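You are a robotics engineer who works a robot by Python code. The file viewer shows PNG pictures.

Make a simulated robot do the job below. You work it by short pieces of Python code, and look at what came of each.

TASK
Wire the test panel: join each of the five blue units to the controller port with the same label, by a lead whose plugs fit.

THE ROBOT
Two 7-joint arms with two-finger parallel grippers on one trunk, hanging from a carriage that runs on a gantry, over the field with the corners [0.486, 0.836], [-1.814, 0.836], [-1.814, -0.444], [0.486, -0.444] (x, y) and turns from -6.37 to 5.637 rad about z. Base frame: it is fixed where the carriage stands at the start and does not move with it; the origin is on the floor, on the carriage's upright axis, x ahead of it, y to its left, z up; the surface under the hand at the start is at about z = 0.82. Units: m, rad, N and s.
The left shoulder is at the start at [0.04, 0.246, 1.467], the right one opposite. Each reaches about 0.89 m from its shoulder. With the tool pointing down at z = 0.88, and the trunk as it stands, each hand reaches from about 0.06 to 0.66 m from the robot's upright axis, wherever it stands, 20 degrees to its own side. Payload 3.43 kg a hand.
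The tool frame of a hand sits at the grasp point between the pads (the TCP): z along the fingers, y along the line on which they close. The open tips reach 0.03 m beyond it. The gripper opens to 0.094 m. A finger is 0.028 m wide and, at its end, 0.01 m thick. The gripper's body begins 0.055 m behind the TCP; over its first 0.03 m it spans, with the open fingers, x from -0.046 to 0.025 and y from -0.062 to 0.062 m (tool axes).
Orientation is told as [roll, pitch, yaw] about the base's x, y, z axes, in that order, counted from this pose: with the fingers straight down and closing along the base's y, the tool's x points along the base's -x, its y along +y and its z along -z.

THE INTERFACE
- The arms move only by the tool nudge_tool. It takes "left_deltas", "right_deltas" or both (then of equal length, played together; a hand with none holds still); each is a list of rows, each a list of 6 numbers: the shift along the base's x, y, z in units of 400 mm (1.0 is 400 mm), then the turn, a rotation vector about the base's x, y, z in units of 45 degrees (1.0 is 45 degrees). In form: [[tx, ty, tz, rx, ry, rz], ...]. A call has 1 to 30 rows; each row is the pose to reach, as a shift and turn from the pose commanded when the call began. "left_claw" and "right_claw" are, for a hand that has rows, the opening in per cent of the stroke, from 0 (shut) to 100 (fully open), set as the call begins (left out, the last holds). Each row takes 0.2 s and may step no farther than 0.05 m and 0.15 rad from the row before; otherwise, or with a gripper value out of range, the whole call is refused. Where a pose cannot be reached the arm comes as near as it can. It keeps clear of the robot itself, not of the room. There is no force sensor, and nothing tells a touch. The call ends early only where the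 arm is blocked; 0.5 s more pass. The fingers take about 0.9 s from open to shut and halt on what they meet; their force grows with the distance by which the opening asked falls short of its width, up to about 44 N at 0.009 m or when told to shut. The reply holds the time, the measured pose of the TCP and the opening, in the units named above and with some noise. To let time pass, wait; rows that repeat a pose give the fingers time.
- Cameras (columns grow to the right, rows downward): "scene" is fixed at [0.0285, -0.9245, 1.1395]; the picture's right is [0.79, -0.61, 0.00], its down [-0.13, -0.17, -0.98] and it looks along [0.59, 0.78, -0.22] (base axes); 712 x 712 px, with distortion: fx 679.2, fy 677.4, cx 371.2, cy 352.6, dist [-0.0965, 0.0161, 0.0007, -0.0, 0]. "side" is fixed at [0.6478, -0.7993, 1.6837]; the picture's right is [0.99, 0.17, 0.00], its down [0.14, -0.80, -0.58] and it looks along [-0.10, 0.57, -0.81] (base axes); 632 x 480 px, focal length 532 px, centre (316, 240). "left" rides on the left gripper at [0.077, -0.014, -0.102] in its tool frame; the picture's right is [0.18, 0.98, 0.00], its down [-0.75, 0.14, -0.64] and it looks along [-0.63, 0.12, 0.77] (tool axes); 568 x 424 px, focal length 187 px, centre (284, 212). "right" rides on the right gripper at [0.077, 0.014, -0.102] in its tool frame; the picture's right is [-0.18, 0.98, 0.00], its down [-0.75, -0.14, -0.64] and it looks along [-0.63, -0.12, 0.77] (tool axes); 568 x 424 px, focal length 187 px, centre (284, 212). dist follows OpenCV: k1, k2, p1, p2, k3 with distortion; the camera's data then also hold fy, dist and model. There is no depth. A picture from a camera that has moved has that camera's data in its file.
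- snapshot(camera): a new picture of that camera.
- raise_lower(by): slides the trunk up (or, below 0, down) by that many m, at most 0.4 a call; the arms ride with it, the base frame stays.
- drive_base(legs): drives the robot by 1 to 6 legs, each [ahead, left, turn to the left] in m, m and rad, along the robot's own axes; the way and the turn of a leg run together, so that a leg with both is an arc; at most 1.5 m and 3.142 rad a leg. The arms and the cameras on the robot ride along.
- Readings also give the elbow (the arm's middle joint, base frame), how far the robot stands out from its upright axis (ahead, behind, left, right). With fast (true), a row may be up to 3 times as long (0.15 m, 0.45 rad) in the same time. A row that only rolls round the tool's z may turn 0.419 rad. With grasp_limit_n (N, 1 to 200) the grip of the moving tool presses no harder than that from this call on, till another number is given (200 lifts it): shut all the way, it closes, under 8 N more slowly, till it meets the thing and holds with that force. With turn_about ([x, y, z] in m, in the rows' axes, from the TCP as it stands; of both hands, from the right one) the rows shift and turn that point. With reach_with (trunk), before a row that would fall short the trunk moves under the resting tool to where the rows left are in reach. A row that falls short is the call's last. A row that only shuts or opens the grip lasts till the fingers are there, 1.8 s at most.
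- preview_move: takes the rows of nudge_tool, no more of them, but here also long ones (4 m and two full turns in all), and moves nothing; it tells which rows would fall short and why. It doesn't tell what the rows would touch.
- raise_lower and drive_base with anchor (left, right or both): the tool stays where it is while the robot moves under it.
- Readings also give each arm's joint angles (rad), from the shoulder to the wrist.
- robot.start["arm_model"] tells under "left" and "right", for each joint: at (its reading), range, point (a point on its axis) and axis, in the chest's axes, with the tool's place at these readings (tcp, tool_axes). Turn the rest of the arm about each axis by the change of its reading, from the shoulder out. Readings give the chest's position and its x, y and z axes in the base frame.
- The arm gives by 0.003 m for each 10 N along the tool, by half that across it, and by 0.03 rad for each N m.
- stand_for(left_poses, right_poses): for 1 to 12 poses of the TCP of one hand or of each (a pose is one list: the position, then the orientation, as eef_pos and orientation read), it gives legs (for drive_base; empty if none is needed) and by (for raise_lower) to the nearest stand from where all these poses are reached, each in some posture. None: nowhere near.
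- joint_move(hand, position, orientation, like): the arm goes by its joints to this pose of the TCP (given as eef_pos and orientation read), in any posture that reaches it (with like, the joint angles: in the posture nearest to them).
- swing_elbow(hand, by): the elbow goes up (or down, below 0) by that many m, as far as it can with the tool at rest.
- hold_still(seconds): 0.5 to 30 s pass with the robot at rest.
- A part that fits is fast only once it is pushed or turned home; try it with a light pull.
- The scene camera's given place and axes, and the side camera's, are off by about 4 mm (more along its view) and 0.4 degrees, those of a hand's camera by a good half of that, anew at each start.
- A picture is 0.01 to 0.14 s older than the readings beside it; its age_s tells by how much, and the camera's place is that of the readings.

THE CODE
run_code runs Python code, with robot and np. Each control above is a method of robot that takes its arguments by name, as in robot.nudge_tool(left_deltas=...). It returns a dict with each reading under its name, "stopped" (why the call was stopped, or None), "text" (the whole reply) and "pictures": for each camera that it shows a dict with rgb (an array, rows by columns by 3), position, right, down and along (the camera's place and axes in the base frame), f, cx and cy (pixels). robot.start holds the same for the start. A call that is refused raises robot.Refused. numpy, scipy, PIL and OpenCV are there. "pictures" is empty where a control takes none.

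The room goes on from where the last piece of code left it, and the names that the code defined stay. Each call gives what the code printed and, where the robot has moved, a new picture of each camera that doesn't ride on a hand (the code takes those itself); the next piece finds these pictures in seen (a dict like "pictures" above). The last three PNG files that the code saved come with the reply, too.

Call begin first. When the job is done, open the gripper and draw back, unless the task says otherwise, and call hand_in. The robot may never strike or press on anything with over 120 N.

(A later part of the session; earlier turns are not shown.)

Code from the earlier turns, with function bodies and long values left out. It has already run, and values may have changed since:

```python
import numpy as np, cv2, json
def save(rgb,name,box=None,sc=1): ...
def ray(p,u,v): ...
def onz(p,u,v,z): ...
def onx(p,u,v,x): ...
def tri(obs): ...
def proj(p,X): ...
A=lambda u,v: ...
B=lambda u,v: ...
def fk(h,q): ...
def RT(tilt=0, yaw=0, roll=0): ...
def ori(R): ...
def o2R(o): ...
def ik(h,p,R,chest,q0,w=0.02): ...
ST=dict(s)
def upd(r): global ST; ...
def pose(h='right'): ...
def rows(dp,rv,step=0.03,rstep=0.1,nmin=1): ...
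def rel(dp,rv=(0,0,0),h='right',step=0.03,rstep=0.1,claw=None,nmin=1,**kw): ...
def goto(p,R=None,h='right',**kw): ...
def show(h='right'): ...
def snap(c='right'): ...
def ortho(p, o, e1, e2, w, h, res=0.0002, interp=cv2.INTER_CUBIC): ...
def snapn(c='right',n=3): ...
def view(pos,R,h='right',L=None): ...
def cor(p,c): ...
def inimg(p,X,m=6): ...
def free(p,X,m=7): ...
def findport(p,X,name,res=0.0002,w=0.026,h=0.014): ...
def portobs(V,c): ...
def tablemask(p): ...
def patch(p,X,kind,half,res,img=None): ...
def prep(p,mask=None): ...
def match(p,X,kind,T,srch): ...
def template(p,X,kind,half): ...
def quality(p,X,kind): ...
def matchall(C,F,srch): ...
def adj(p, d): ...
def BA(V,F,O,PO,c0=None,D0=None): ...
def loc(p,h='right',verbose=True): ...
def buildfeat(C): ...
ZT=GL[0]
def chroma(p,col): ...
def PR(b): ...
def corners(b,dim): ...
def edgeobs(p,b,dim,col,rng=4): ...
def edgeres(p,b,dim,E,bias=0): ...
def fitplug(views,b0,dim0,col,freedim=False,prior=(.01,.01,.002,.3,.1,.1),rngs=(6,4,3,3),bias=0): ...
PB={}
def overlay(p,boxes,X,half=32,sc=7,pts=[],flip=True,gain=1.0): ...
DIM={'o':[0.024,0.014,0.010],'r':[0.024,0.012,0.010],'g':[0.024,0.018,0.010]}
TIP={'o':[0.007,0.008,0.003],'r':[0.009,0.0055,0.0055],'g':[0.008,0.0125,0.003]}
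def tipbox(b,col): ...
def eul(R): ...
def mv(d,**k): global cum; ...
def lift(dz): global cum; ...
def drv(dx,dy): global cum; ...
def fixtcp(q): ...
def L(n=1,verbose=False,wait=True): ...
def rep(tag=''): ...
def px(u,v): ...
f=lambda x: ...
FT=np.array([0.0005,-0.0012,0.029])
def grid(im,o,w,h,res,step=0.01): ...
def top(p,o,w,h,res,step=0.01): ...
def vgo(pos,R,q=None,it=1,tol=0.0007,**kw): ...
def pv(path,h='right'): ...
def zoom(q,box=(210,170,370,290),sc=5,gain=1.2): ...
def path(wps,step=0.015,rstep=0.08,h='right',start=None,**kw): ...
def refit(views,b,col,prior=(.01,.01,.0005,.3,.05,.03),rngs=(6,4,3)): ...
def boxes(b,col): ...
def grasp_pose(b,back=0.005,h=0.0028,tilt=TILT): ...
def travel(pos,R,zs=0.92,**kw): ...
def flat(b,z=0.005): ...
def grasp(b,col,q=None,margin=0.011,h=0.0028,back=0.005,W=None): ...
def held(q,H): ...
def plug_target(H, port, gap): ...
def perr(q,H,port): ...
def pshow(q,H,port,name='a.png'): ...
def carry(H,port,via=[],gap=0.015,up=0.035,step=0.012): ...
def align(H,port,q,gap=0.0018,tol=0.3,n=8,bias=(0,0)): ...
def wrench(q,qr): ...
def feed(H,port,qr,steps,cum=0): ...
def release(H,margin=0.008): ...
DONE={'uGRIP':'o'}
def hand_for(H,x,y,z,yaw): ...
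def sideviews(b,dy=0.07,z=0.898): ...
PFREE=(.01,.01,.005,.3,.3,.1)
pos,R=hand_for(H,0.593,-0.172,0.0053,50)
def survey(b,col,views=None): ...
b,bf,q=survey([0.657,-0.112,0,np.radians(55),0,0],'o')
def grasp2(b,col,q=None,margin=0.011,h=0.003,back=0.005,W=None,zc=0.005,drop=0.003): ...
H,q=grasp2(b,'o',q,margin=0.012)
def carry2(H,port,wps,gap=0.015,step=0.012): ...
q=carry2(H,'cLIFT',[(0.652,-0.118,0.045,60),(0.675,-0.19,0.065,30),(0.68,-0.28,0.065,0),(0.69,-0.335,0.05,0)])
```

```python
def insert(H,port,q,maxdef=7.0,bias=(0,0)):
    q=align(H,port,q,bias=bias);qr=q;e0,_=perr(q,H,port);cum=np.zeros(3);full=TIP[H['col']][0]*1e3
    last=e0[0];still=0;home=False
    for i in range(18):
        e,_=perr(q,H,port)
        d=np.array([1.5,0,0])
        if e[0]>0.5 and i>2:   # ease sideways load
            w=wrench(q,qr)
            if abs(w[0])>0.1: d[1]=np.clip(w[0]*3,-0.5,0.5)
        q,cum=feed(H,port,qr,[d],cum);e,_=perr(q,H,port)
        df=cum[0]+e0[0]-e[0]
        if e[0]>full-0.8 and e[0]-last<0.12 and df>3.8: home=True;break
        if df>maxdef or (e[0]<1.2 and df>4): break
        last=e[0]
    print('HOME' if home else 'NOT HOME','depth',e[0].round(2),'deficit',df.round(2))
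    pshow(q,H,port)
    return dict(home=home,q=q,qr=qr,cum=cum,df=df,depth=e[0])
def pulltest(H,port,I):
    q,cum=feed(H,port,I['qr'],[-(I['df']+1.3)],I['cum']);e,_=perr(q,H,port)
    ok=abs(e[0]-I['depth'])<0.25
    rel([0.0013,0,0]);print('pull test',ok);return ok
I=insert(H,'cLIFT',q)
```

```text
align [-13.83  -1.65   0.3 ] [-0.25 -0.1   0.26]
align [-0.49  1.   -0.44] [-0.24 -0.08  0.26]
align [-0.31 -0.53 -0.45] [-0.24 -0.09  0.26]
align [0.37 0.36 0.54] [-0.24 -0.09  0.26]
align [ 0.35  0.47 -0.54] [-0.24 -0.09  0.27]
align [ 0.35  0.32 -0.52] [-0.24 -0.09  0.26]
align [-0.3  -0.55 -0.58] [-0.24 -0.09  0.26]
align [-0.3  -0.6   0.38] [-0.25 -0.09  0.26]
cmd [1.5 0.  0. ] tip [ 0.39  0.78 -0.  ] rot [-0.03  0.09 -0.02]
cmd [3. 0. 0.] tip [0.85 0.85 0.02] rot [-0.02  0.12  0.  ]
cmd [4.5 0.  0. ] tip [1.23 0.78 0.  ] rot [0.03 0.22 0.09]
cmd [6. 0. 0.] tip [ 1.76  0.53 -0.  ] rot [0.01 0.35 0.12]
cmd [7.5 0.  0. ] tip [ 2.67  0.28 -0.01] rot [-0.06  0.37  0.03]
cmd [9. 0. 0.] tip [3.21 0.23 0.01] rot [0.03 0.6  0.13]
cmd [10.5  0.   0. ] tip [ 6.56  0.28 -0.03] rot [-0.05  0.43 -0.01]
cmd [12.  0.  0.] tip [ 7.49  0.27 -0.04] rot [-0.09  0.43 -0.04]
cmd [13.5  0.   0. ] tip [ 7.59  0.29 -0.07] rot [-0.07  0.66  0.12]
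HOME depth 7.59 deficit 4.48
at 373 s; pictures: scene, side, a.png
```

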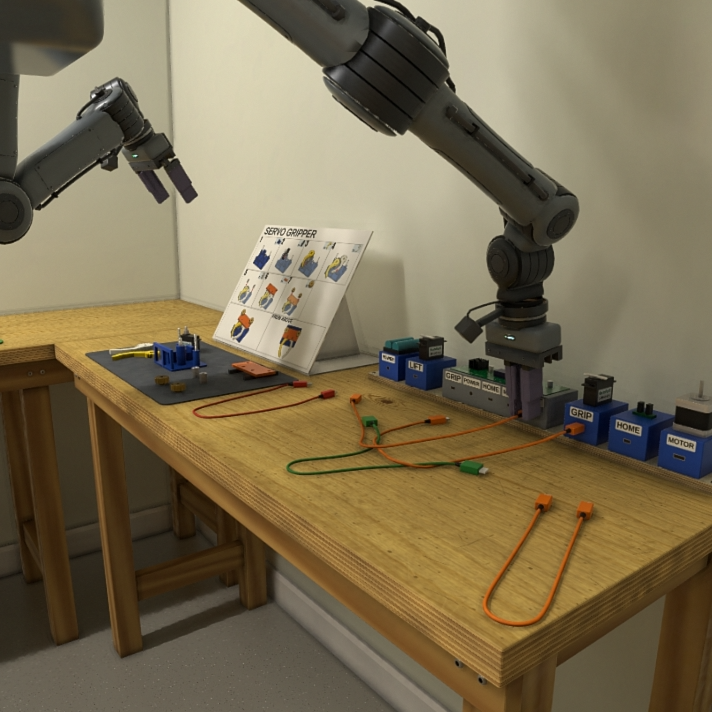

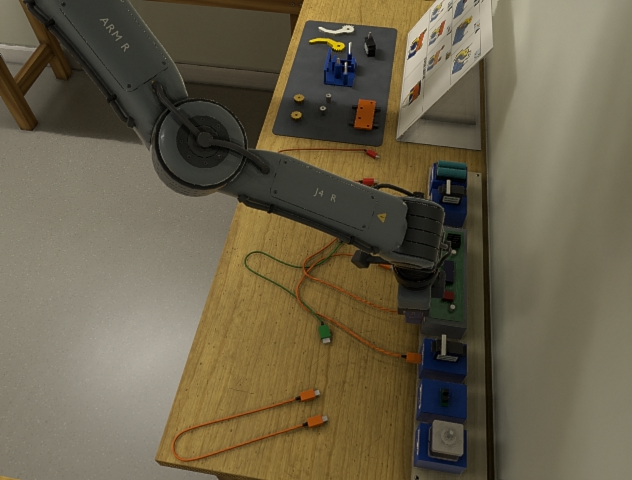

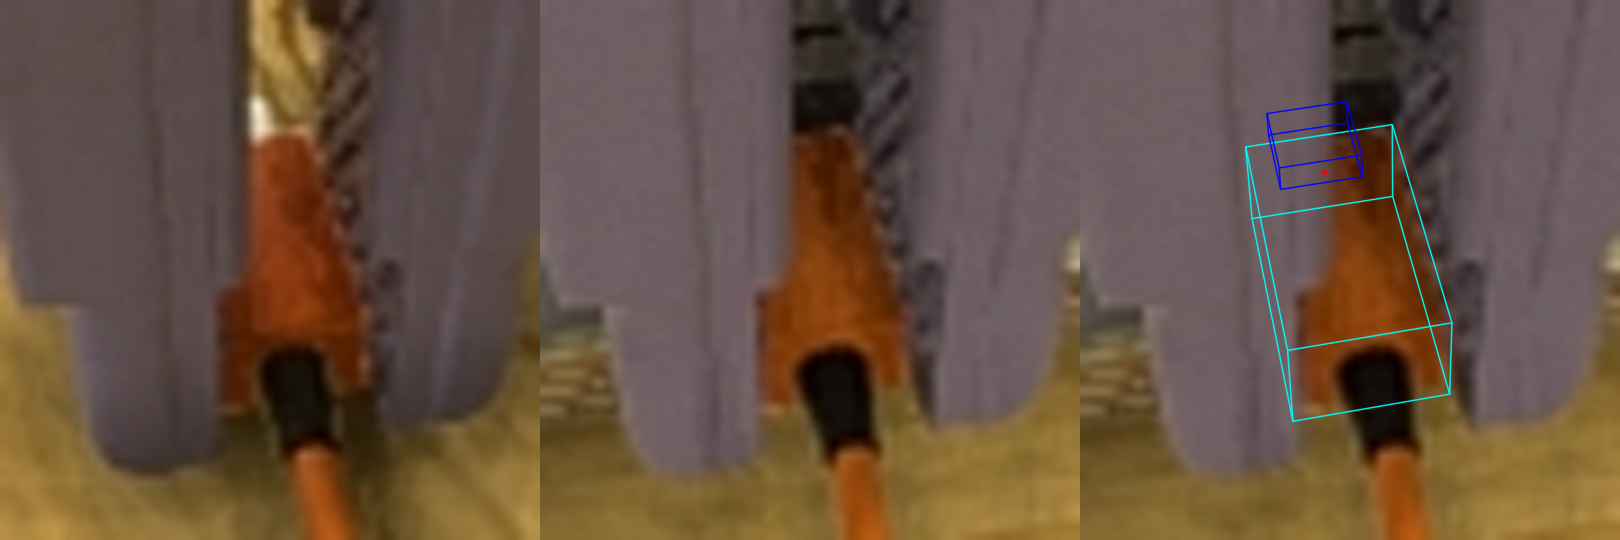

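```python
pulltest(H,'cLIFT',I);release(H);DONE['cLIFT']='o'
def look(x,y,w=0.36,h=0.28):
    travel([x+0.07,y,0.91],RT(8),right_claw=100);W=[L(2,True)]
    goto([x,y,0.92],RT(0));W.append(L(2,True))
    save(top(W[1],[x,y,ZT+0.003],w,h,0.0003,0.02),'a.png')
    save(W[0]['rgb'][::-1,::-1],'b.png',(0,120,568,424),2.5)
    return W
W=look(0.59,-0.2)
```

```text
cmd [7.7 0.  0. ] tip [7.58 0.28 0.03] rot [-0.08 -0.07 -0.04]
pull test True
loc n 137 face 14 inl 134 med 0.052 d [ 0.84 -1.61 -0.52  0.01  0.56 -0.13]
loc n 152 face 1 inl 147 med 0.064 d [-0.39 -0.57  1.35  0.47  1.75 -0.35]
at 385 s; pictures: scene, side, a.png, b.png
```

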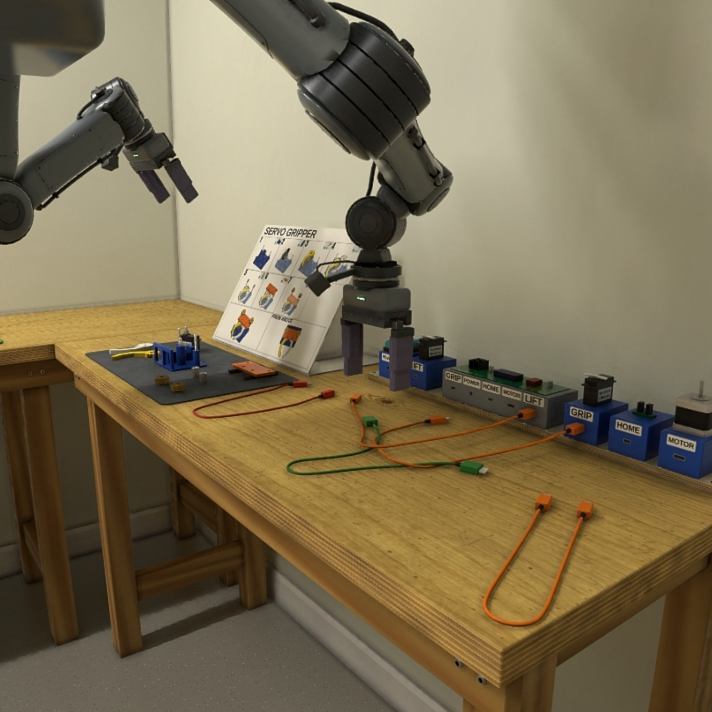

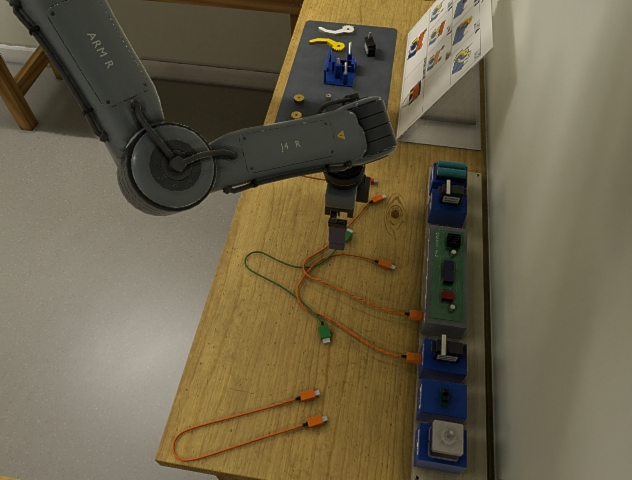

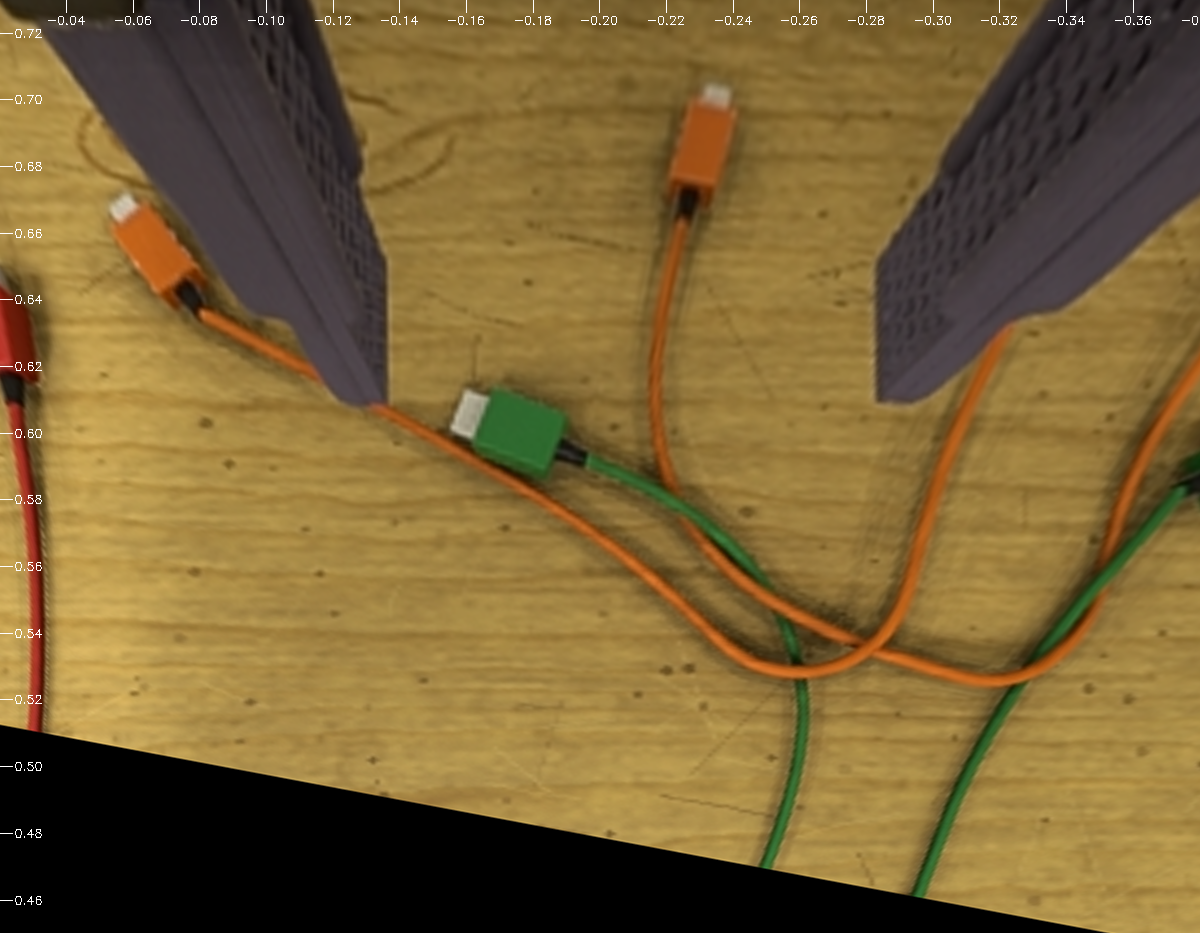

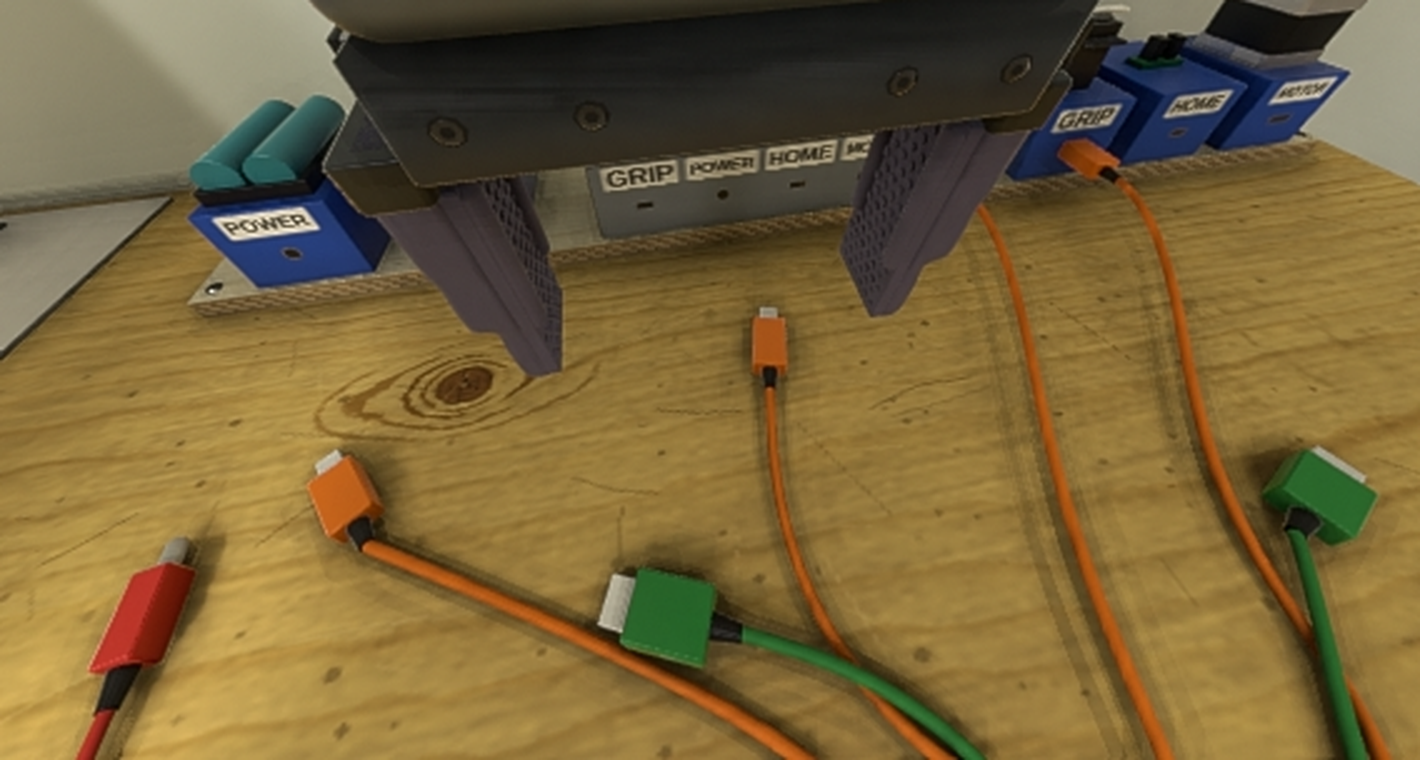

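```python
b,bf,q=survey([0.5995,-0.176,0,np.radians(72),0,0],'g');show()
```

```text
plug [ 598.  -176.4] z 6.81 [67.  15.   1.7] err 0.54 265
plug [ 598.  -176.4] z 6.87 [67.2 15.   2.2] err 0.38 354
plug [ 598.  -176.6] z 6.03 [67.5  0.   0. ] err 0.49 345
right [0.6034, -0.1552, 0.8965] [ 0.06 -8.25 66.75] gap 0.094 q [0.789, 0.609, -1.417, 1.477, -1.0, -0.51, 1.021] t 392.1
at 392 s; pictures: scene, side, b.png, c.png
```

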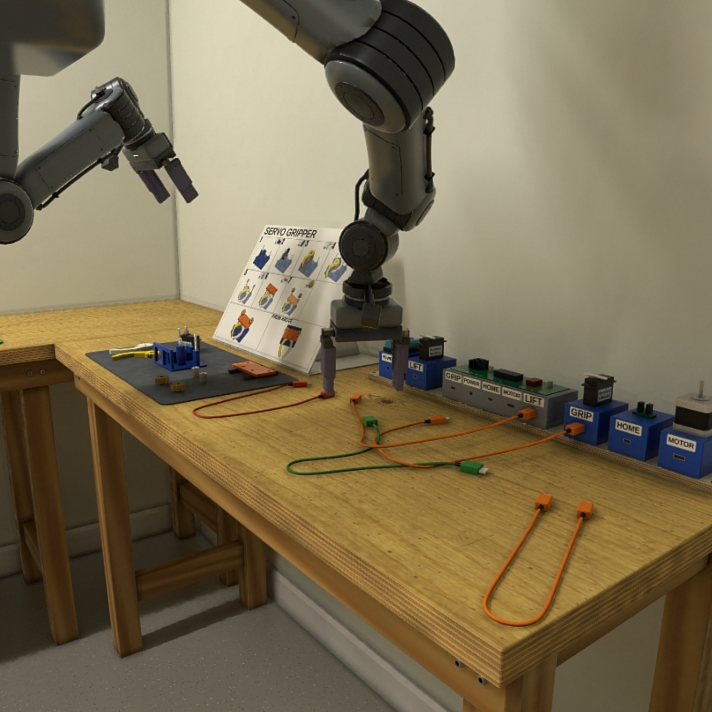

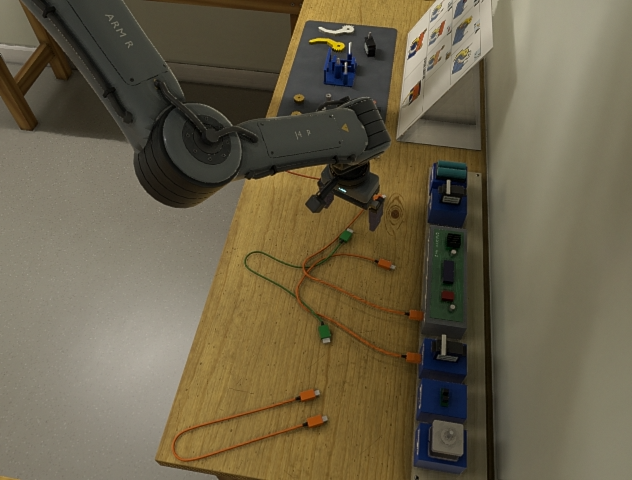

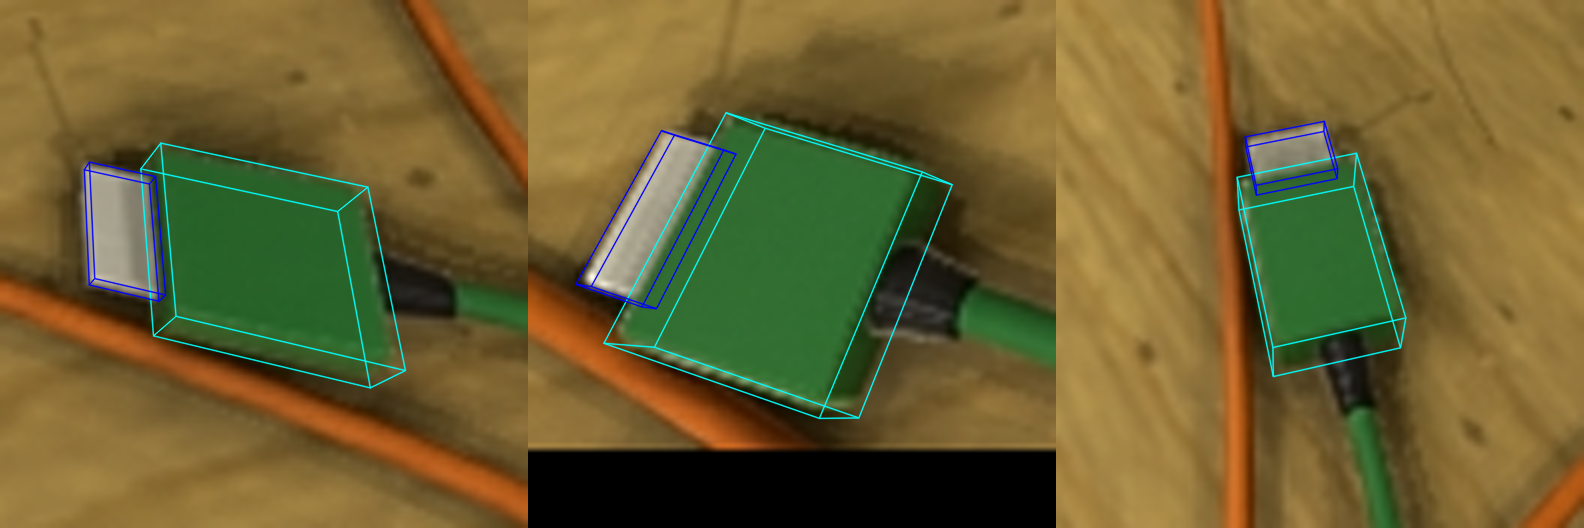

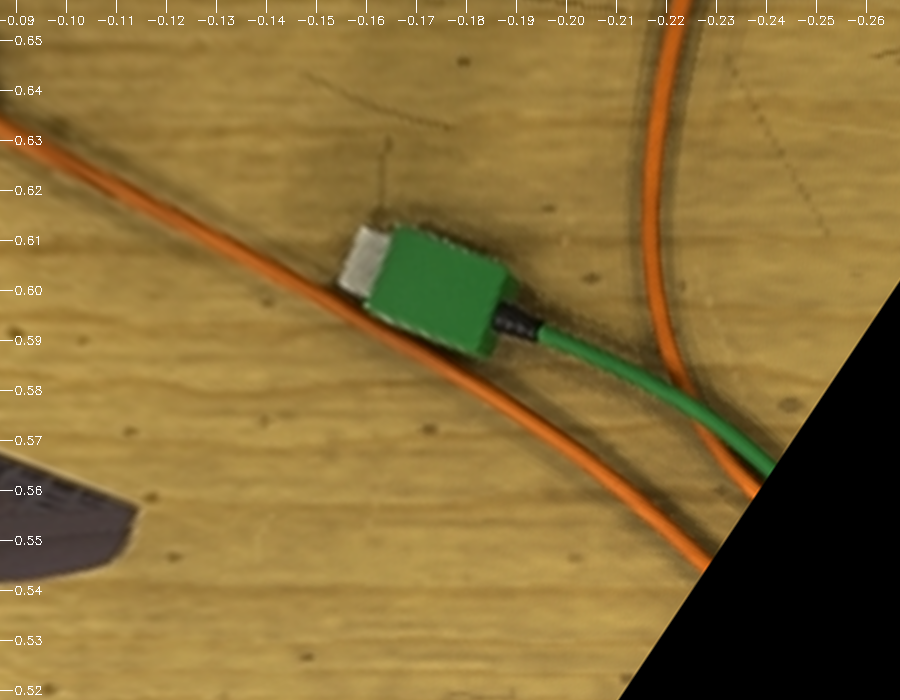

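```python
b=flat(b,0.006)
H,q=grasp(b,'g',q,margin=0.007,h=0.0068,back=0.002)
ok=path([hand_for(H,0.602,-0.177,0.012,67),hand_for(H,0.628,-0.178,0.012,42)],step=0.005)
pos,R=hand_for(H,0.63,-0.178,0.0056,40)
q=vgo(pos,R,None,step=0.003);b=held(q,H);print(b)
rel([0,0,0],claw=30,nmin=6);rel([0,0,0.04])
b,bf,q=survey(b,'g');show()
```

```text
tip err [-0.44 -0.23  0.34] [-0.22 -8.11 67.62]
right [0.5953, -0.1821, 0.8564] [-0.29 -8.14 67.72] gap 0.0168 q [0.738, 0.625, -1.449, 1.389, -0.88, -0.473, 0.888] t 398.2
after close [-0.45 -0.27 -0.7 ] [-0.22 -8.1  67.62]
in hand [-1.8293 -1.4191 29.4477]
[ 0.6304 -0.1771  0.827   0.6948 -0.001   0.0002]
plug [ 630.6 -178.9] z 6.03 [46.4  5.8  5.3] err 0.24 258
plug [ 630.6 -178.9] z 5.95 [46.4  6.4  4.9] err 0.27 345
plug [ 630.6 -179. ] z 5.57 [45.9  0.   0. ] err 0.29 344
right [0.6453, -0.1655, 0.8989] [ 0.   -8.08 46.41] gap 0.0942 q [0.761, 0.557, -1.286, 1.351, -1.033, -0.557, 1.251] t 411.9
at 412 s; pictures: scene, side, a.png, b.png, c.png
```

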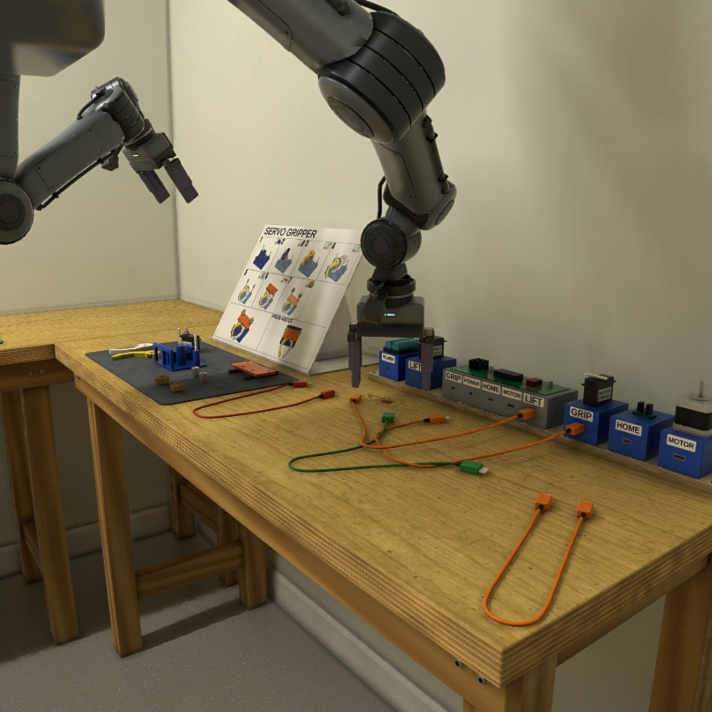

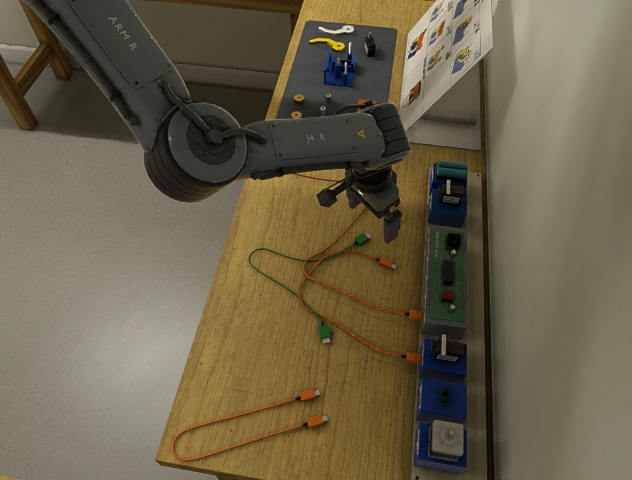

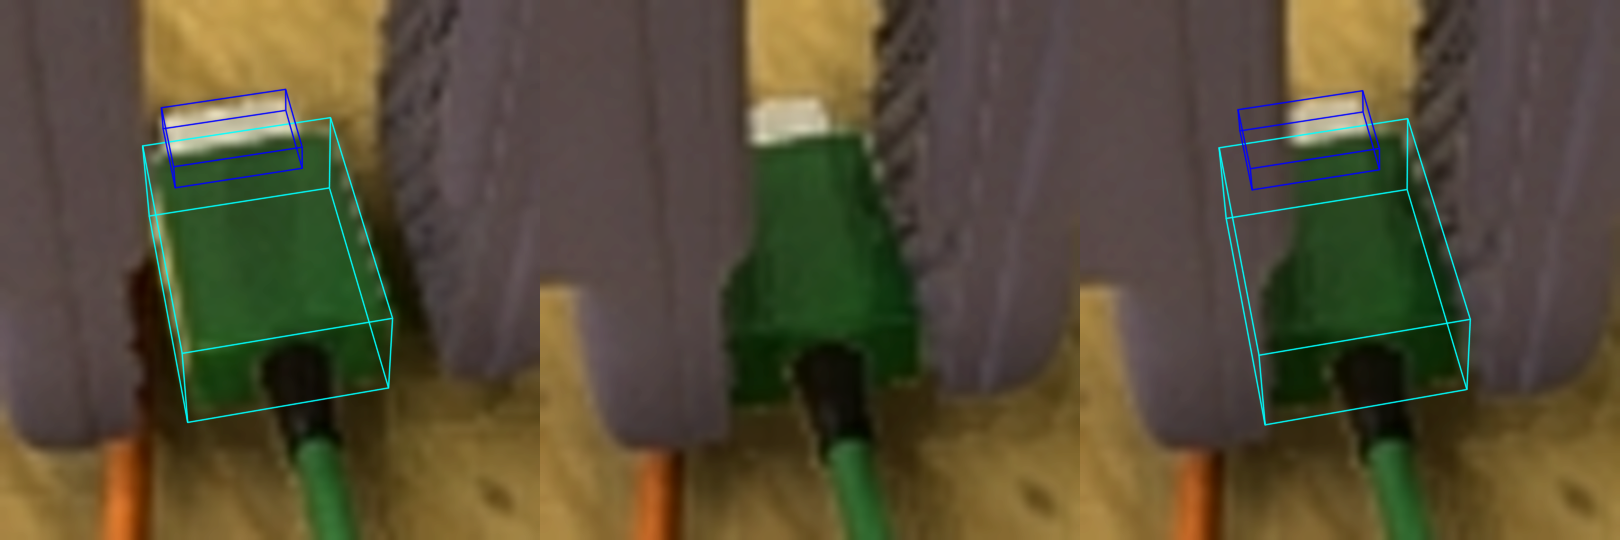

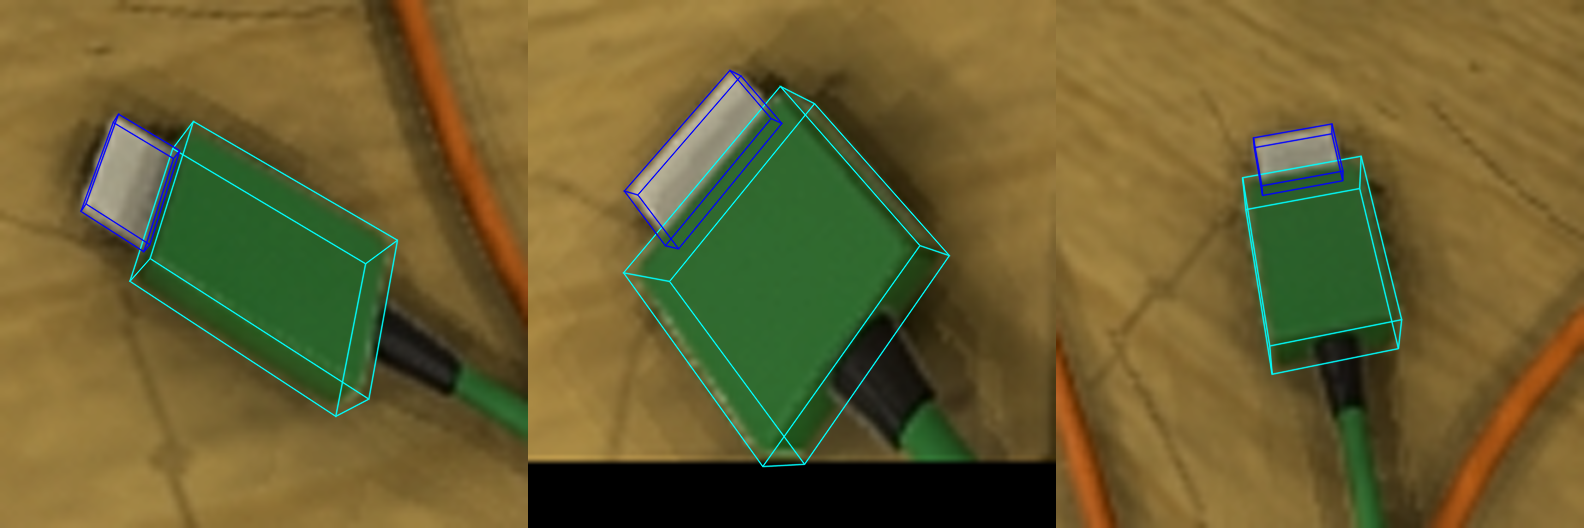

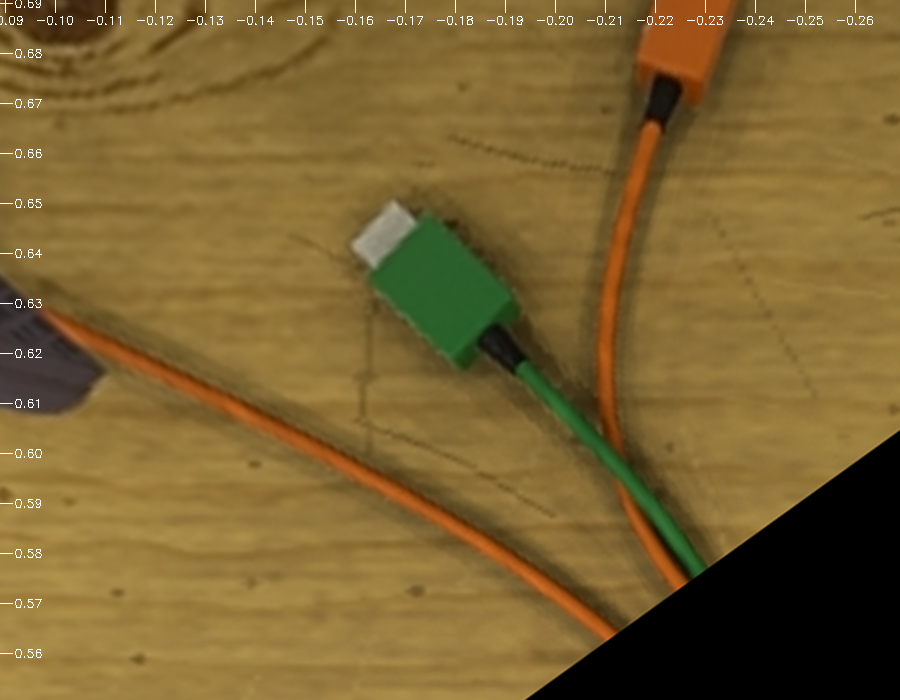

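```python
H,q=grasp2(b,'g',q,margin=0.0065,back=0.0052)
import shutil;shutil.copy('a.png','c.png')
q=carry2(H,'cMOTOR',[(0.632,-0.18,0.04,45),(0.655,-0.23,0.055,15),(0.68,-0.29,0.055,0)])
```

```text
tip err [ 0.05 -0.36  2.19] [ 0.01 -8.06 45.91]
light gap 0.0175
seated [-0.03 -0.38  1.18] [ 0.1  -0.03  0.04]
right [0.6245, -0.1842, 0.8537] [ 0.17 -8.25 45.89] gap 0.0167 q [0.702, 0.583, -1.344, 1.306, -0.885, -0.525, 1.168] t 423.1
after close [ 0.09 -0.36  1.1 ] [ 0.17 -0.09  0.05]
in hand [-4.949  -0.9276 28.898 ]
loc n 110 face 17 inl 104 med 0.044 d [ 1.72  0.47 -2.26 -0.45  0.64  0.28]
(array([-16.3666,  -0.1029,  -0.3957]), array([ 0.2334, -0.0714, -0.2571]))
right [0.7112, -0.3047, 0.8812] [-0.34 -8.25  0.23] gap 0.0167 q [0.731, 0.606, -1.108, 1.042, -0.956, -0.531, 1.644] t 428.3
at 428 s; pictures: scene, side, c.png, a.png, b.png
```

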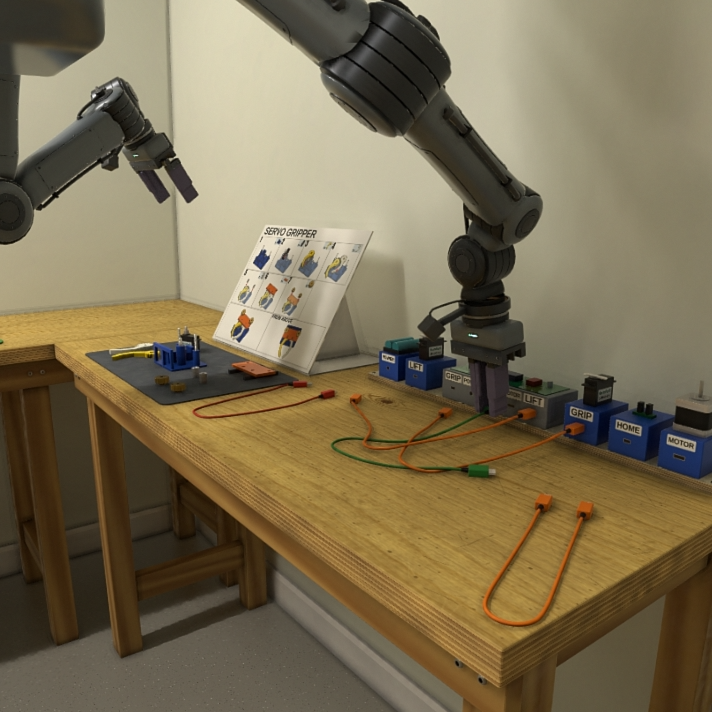

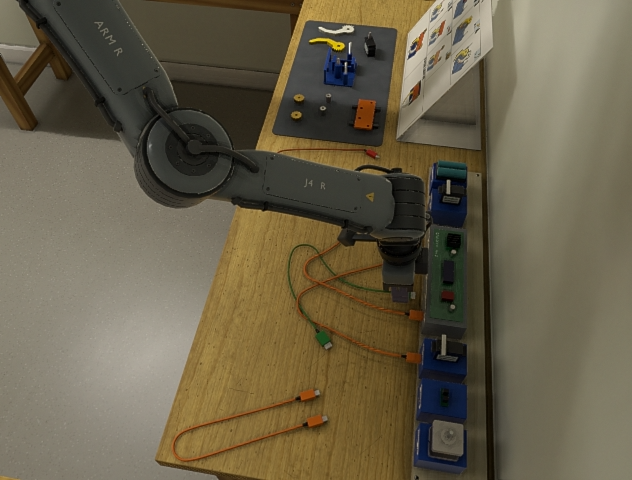

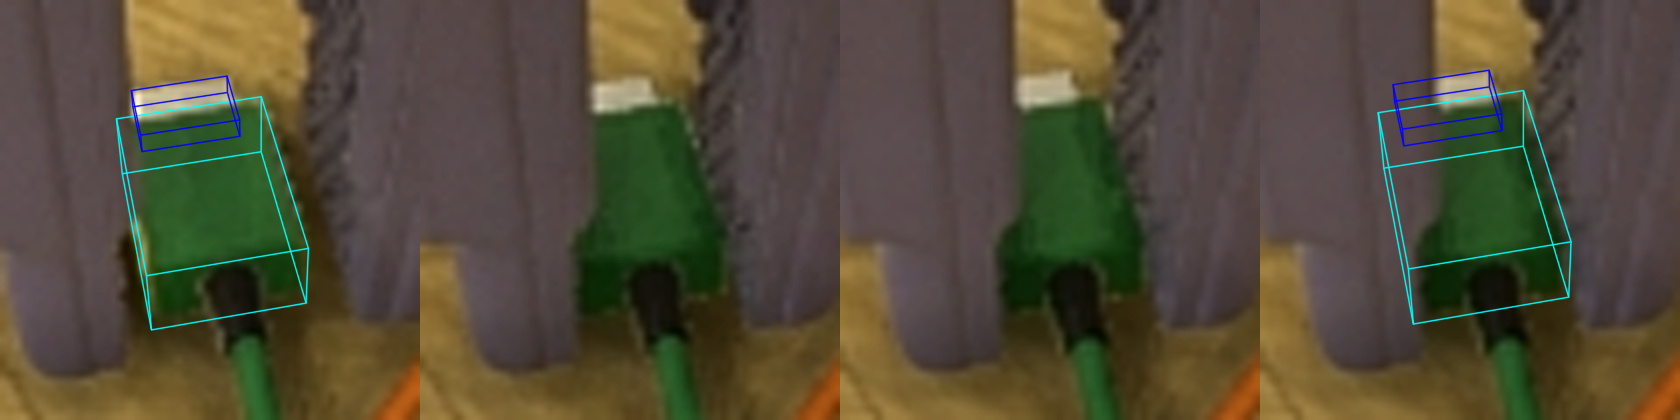

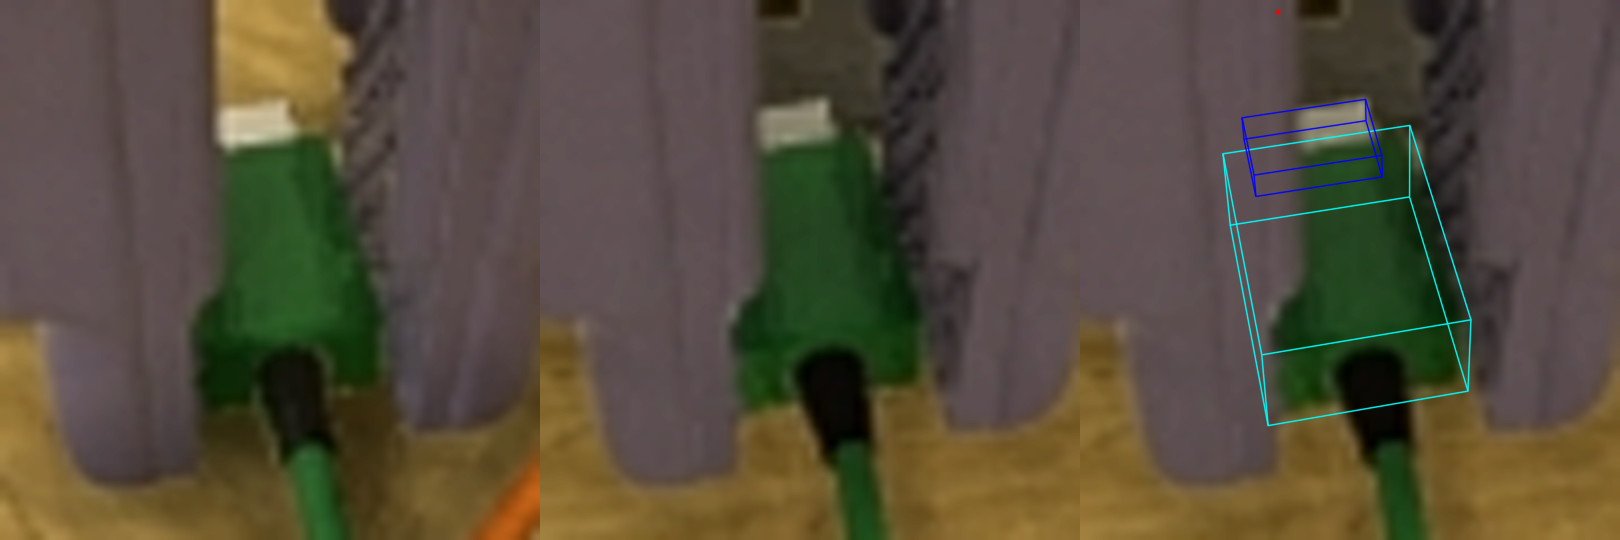

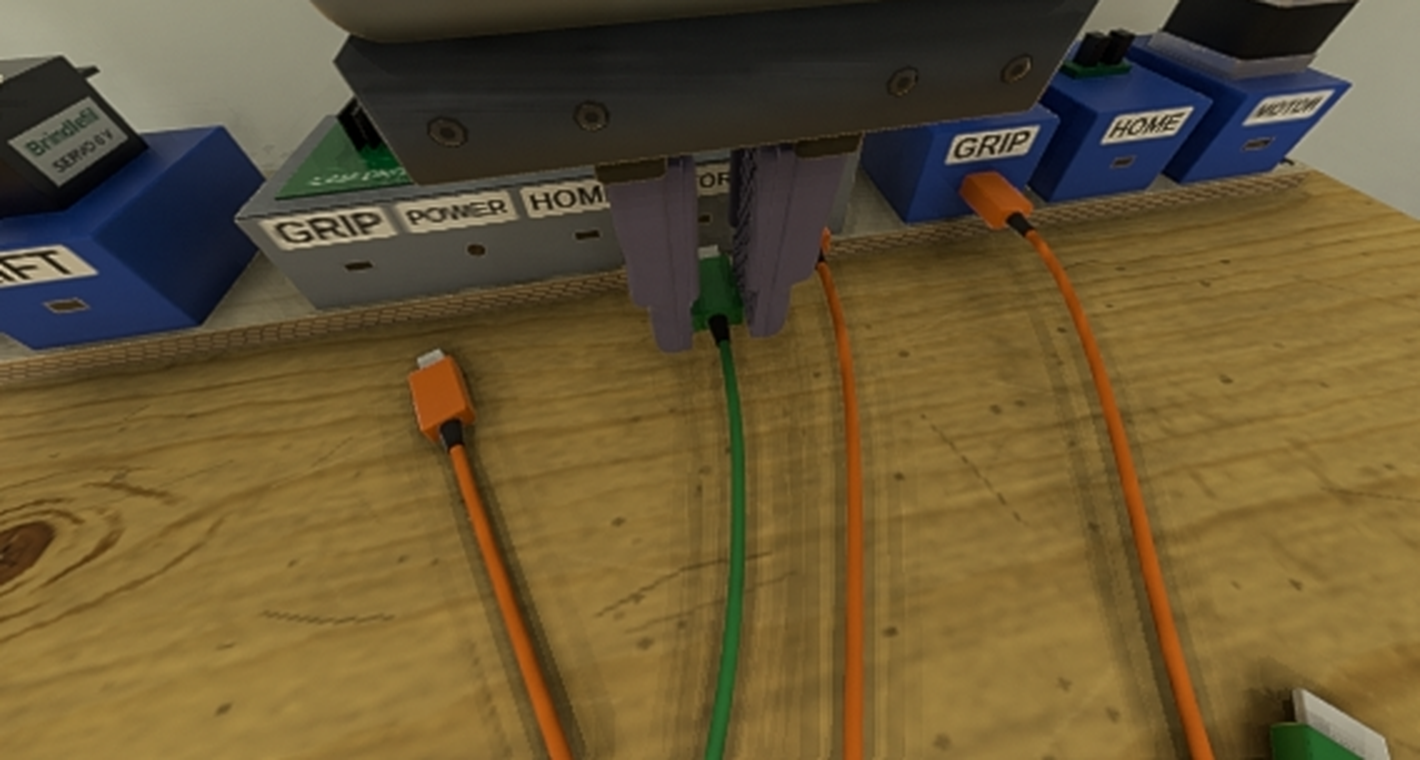

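```python
align.__defaults__=(0.0018,0.45,8,(0,0))
I=insert(H,'cMOTOR',q)
```

```text
align [-14.57  -0.1   -0.4 ] [ 0.23 -0.07 -0.26]
align [-0.05  0.61 -0.32] [ 0.23 -0.09 -0.26]
align [-0.14  0.59 -0.38] [ 0.23 -0.08 -0.25]
align [ 0.05 -0.88  0.6 ] [ 0.23 -0.08 -0.25]
align [ 0.66 -0.03 -0.45] [ 0.24 -0.08 -0.25]
align [ 0.62 -0.12 -0.48] [ 0.23 -0.08 -0.26]
align [-0.18  0.45 -0.53] [ 0.23 -0.09 -0.26]
align [-0.17  0.4   0.44] [ 0.23 -0.08 -0.26]
cmd [1.5 0.  0. ] tip [-1.18 -0.17  0.4 ] rot [ 0.   -0.01  0.  ]
cmd [3. 0. 0.] tip [ 0.71 -0.14  0.1 ] rot [-0.02  0.06 -0.  ]
cmd [4.5 0.  0. ] tip [ 1.29 -0.05  0.08] rot [-0.02  0.11 -0.  ]
cmd [6. 0. 0.] tip [ 2.02 -0.05  0.08] rot [0.03 0.24 0.1 ]
cmd [7.5 0.  0. ] tip [ 2.4  -0.03  0.1 ] rot [-0.    0.48  0.12]
cmd [9. 0. 0.] tip [ 3.37 -0.09  0.06] rot [0.01 0.39 0.12]
cmd [10.5  0.   0. ] tip [ 3.79 -0.12  0.09] rot [-0.01  0.62  0.14]
cmd [12.  0.  0.] tip [ 6.2  -0.17  0.07] rot [0.03 0.56 0.1 ]
cmd [13.5  0.   0. ] tip [ 8.12 -0.18  0.04] rot [0.07 0.43 0.08]
cmd [15.  0.  0.] tip [ 8.15 -0.18  0.01] rot [0.04 0.6  0.07]
HOME depth 8.15 deficit 4.88
at 446 s; pictures: scene, side, a.png
```

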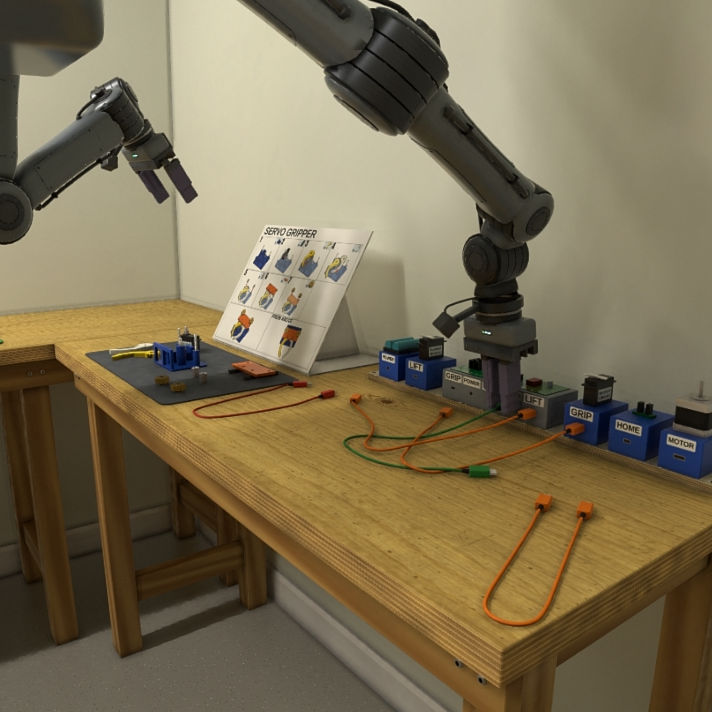

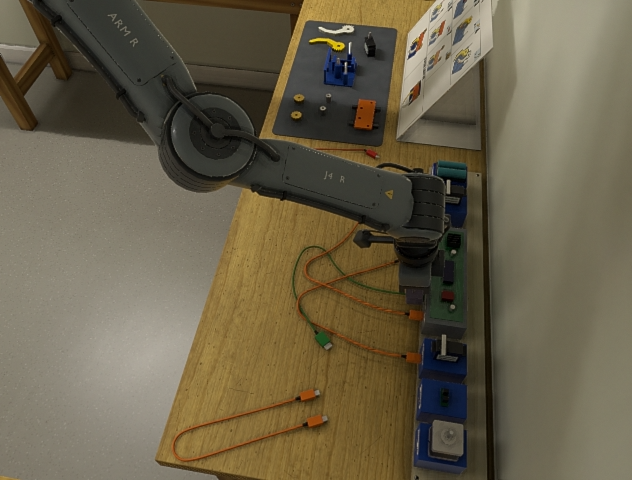

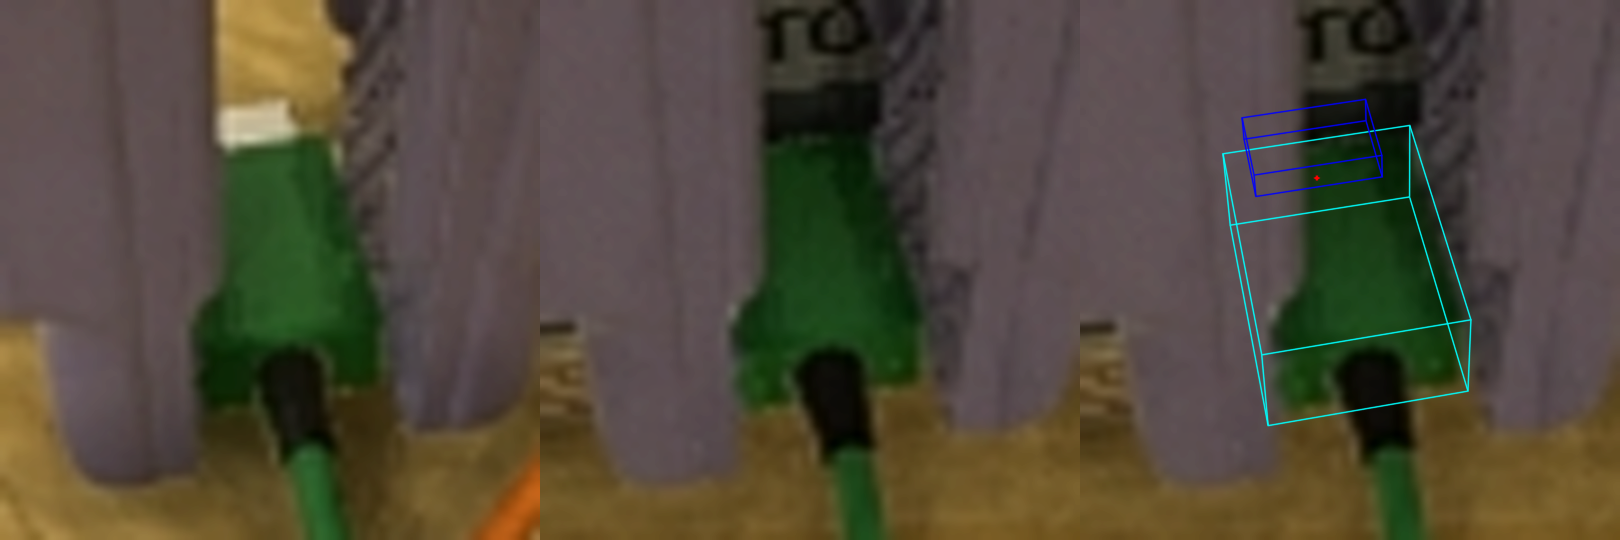

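```python
b2=onz(q,568-440/2.5,424-(120+395/2.5),ZT+0.006);print(b2)
pulltest(H,'cMOTOR',I);release(H);DONE['cMOTOR']='g'
travel([0.70,-0.21,0.90],RT(8),right_claw=100);q=L(2,True)
save(top(q,[0.69,-0.2,ZT+0.006],0.18,0.14,0.0002,0.01),'c.png')
```

```text
[ 0.7157 -0.2118  0.8268]
cmd [8.8 0.  0. ] tip [ 8.16 -0.17  0.1 ] rot [ 0.08  0.19 -0.03]
pull test True
loc n 116 face 21 inl 113 med 0.048 d [-0.98 -0.43 -1.73 -1.24 -0.62 -0.14]
at 456 s; pictures: scene, side, c.png
```

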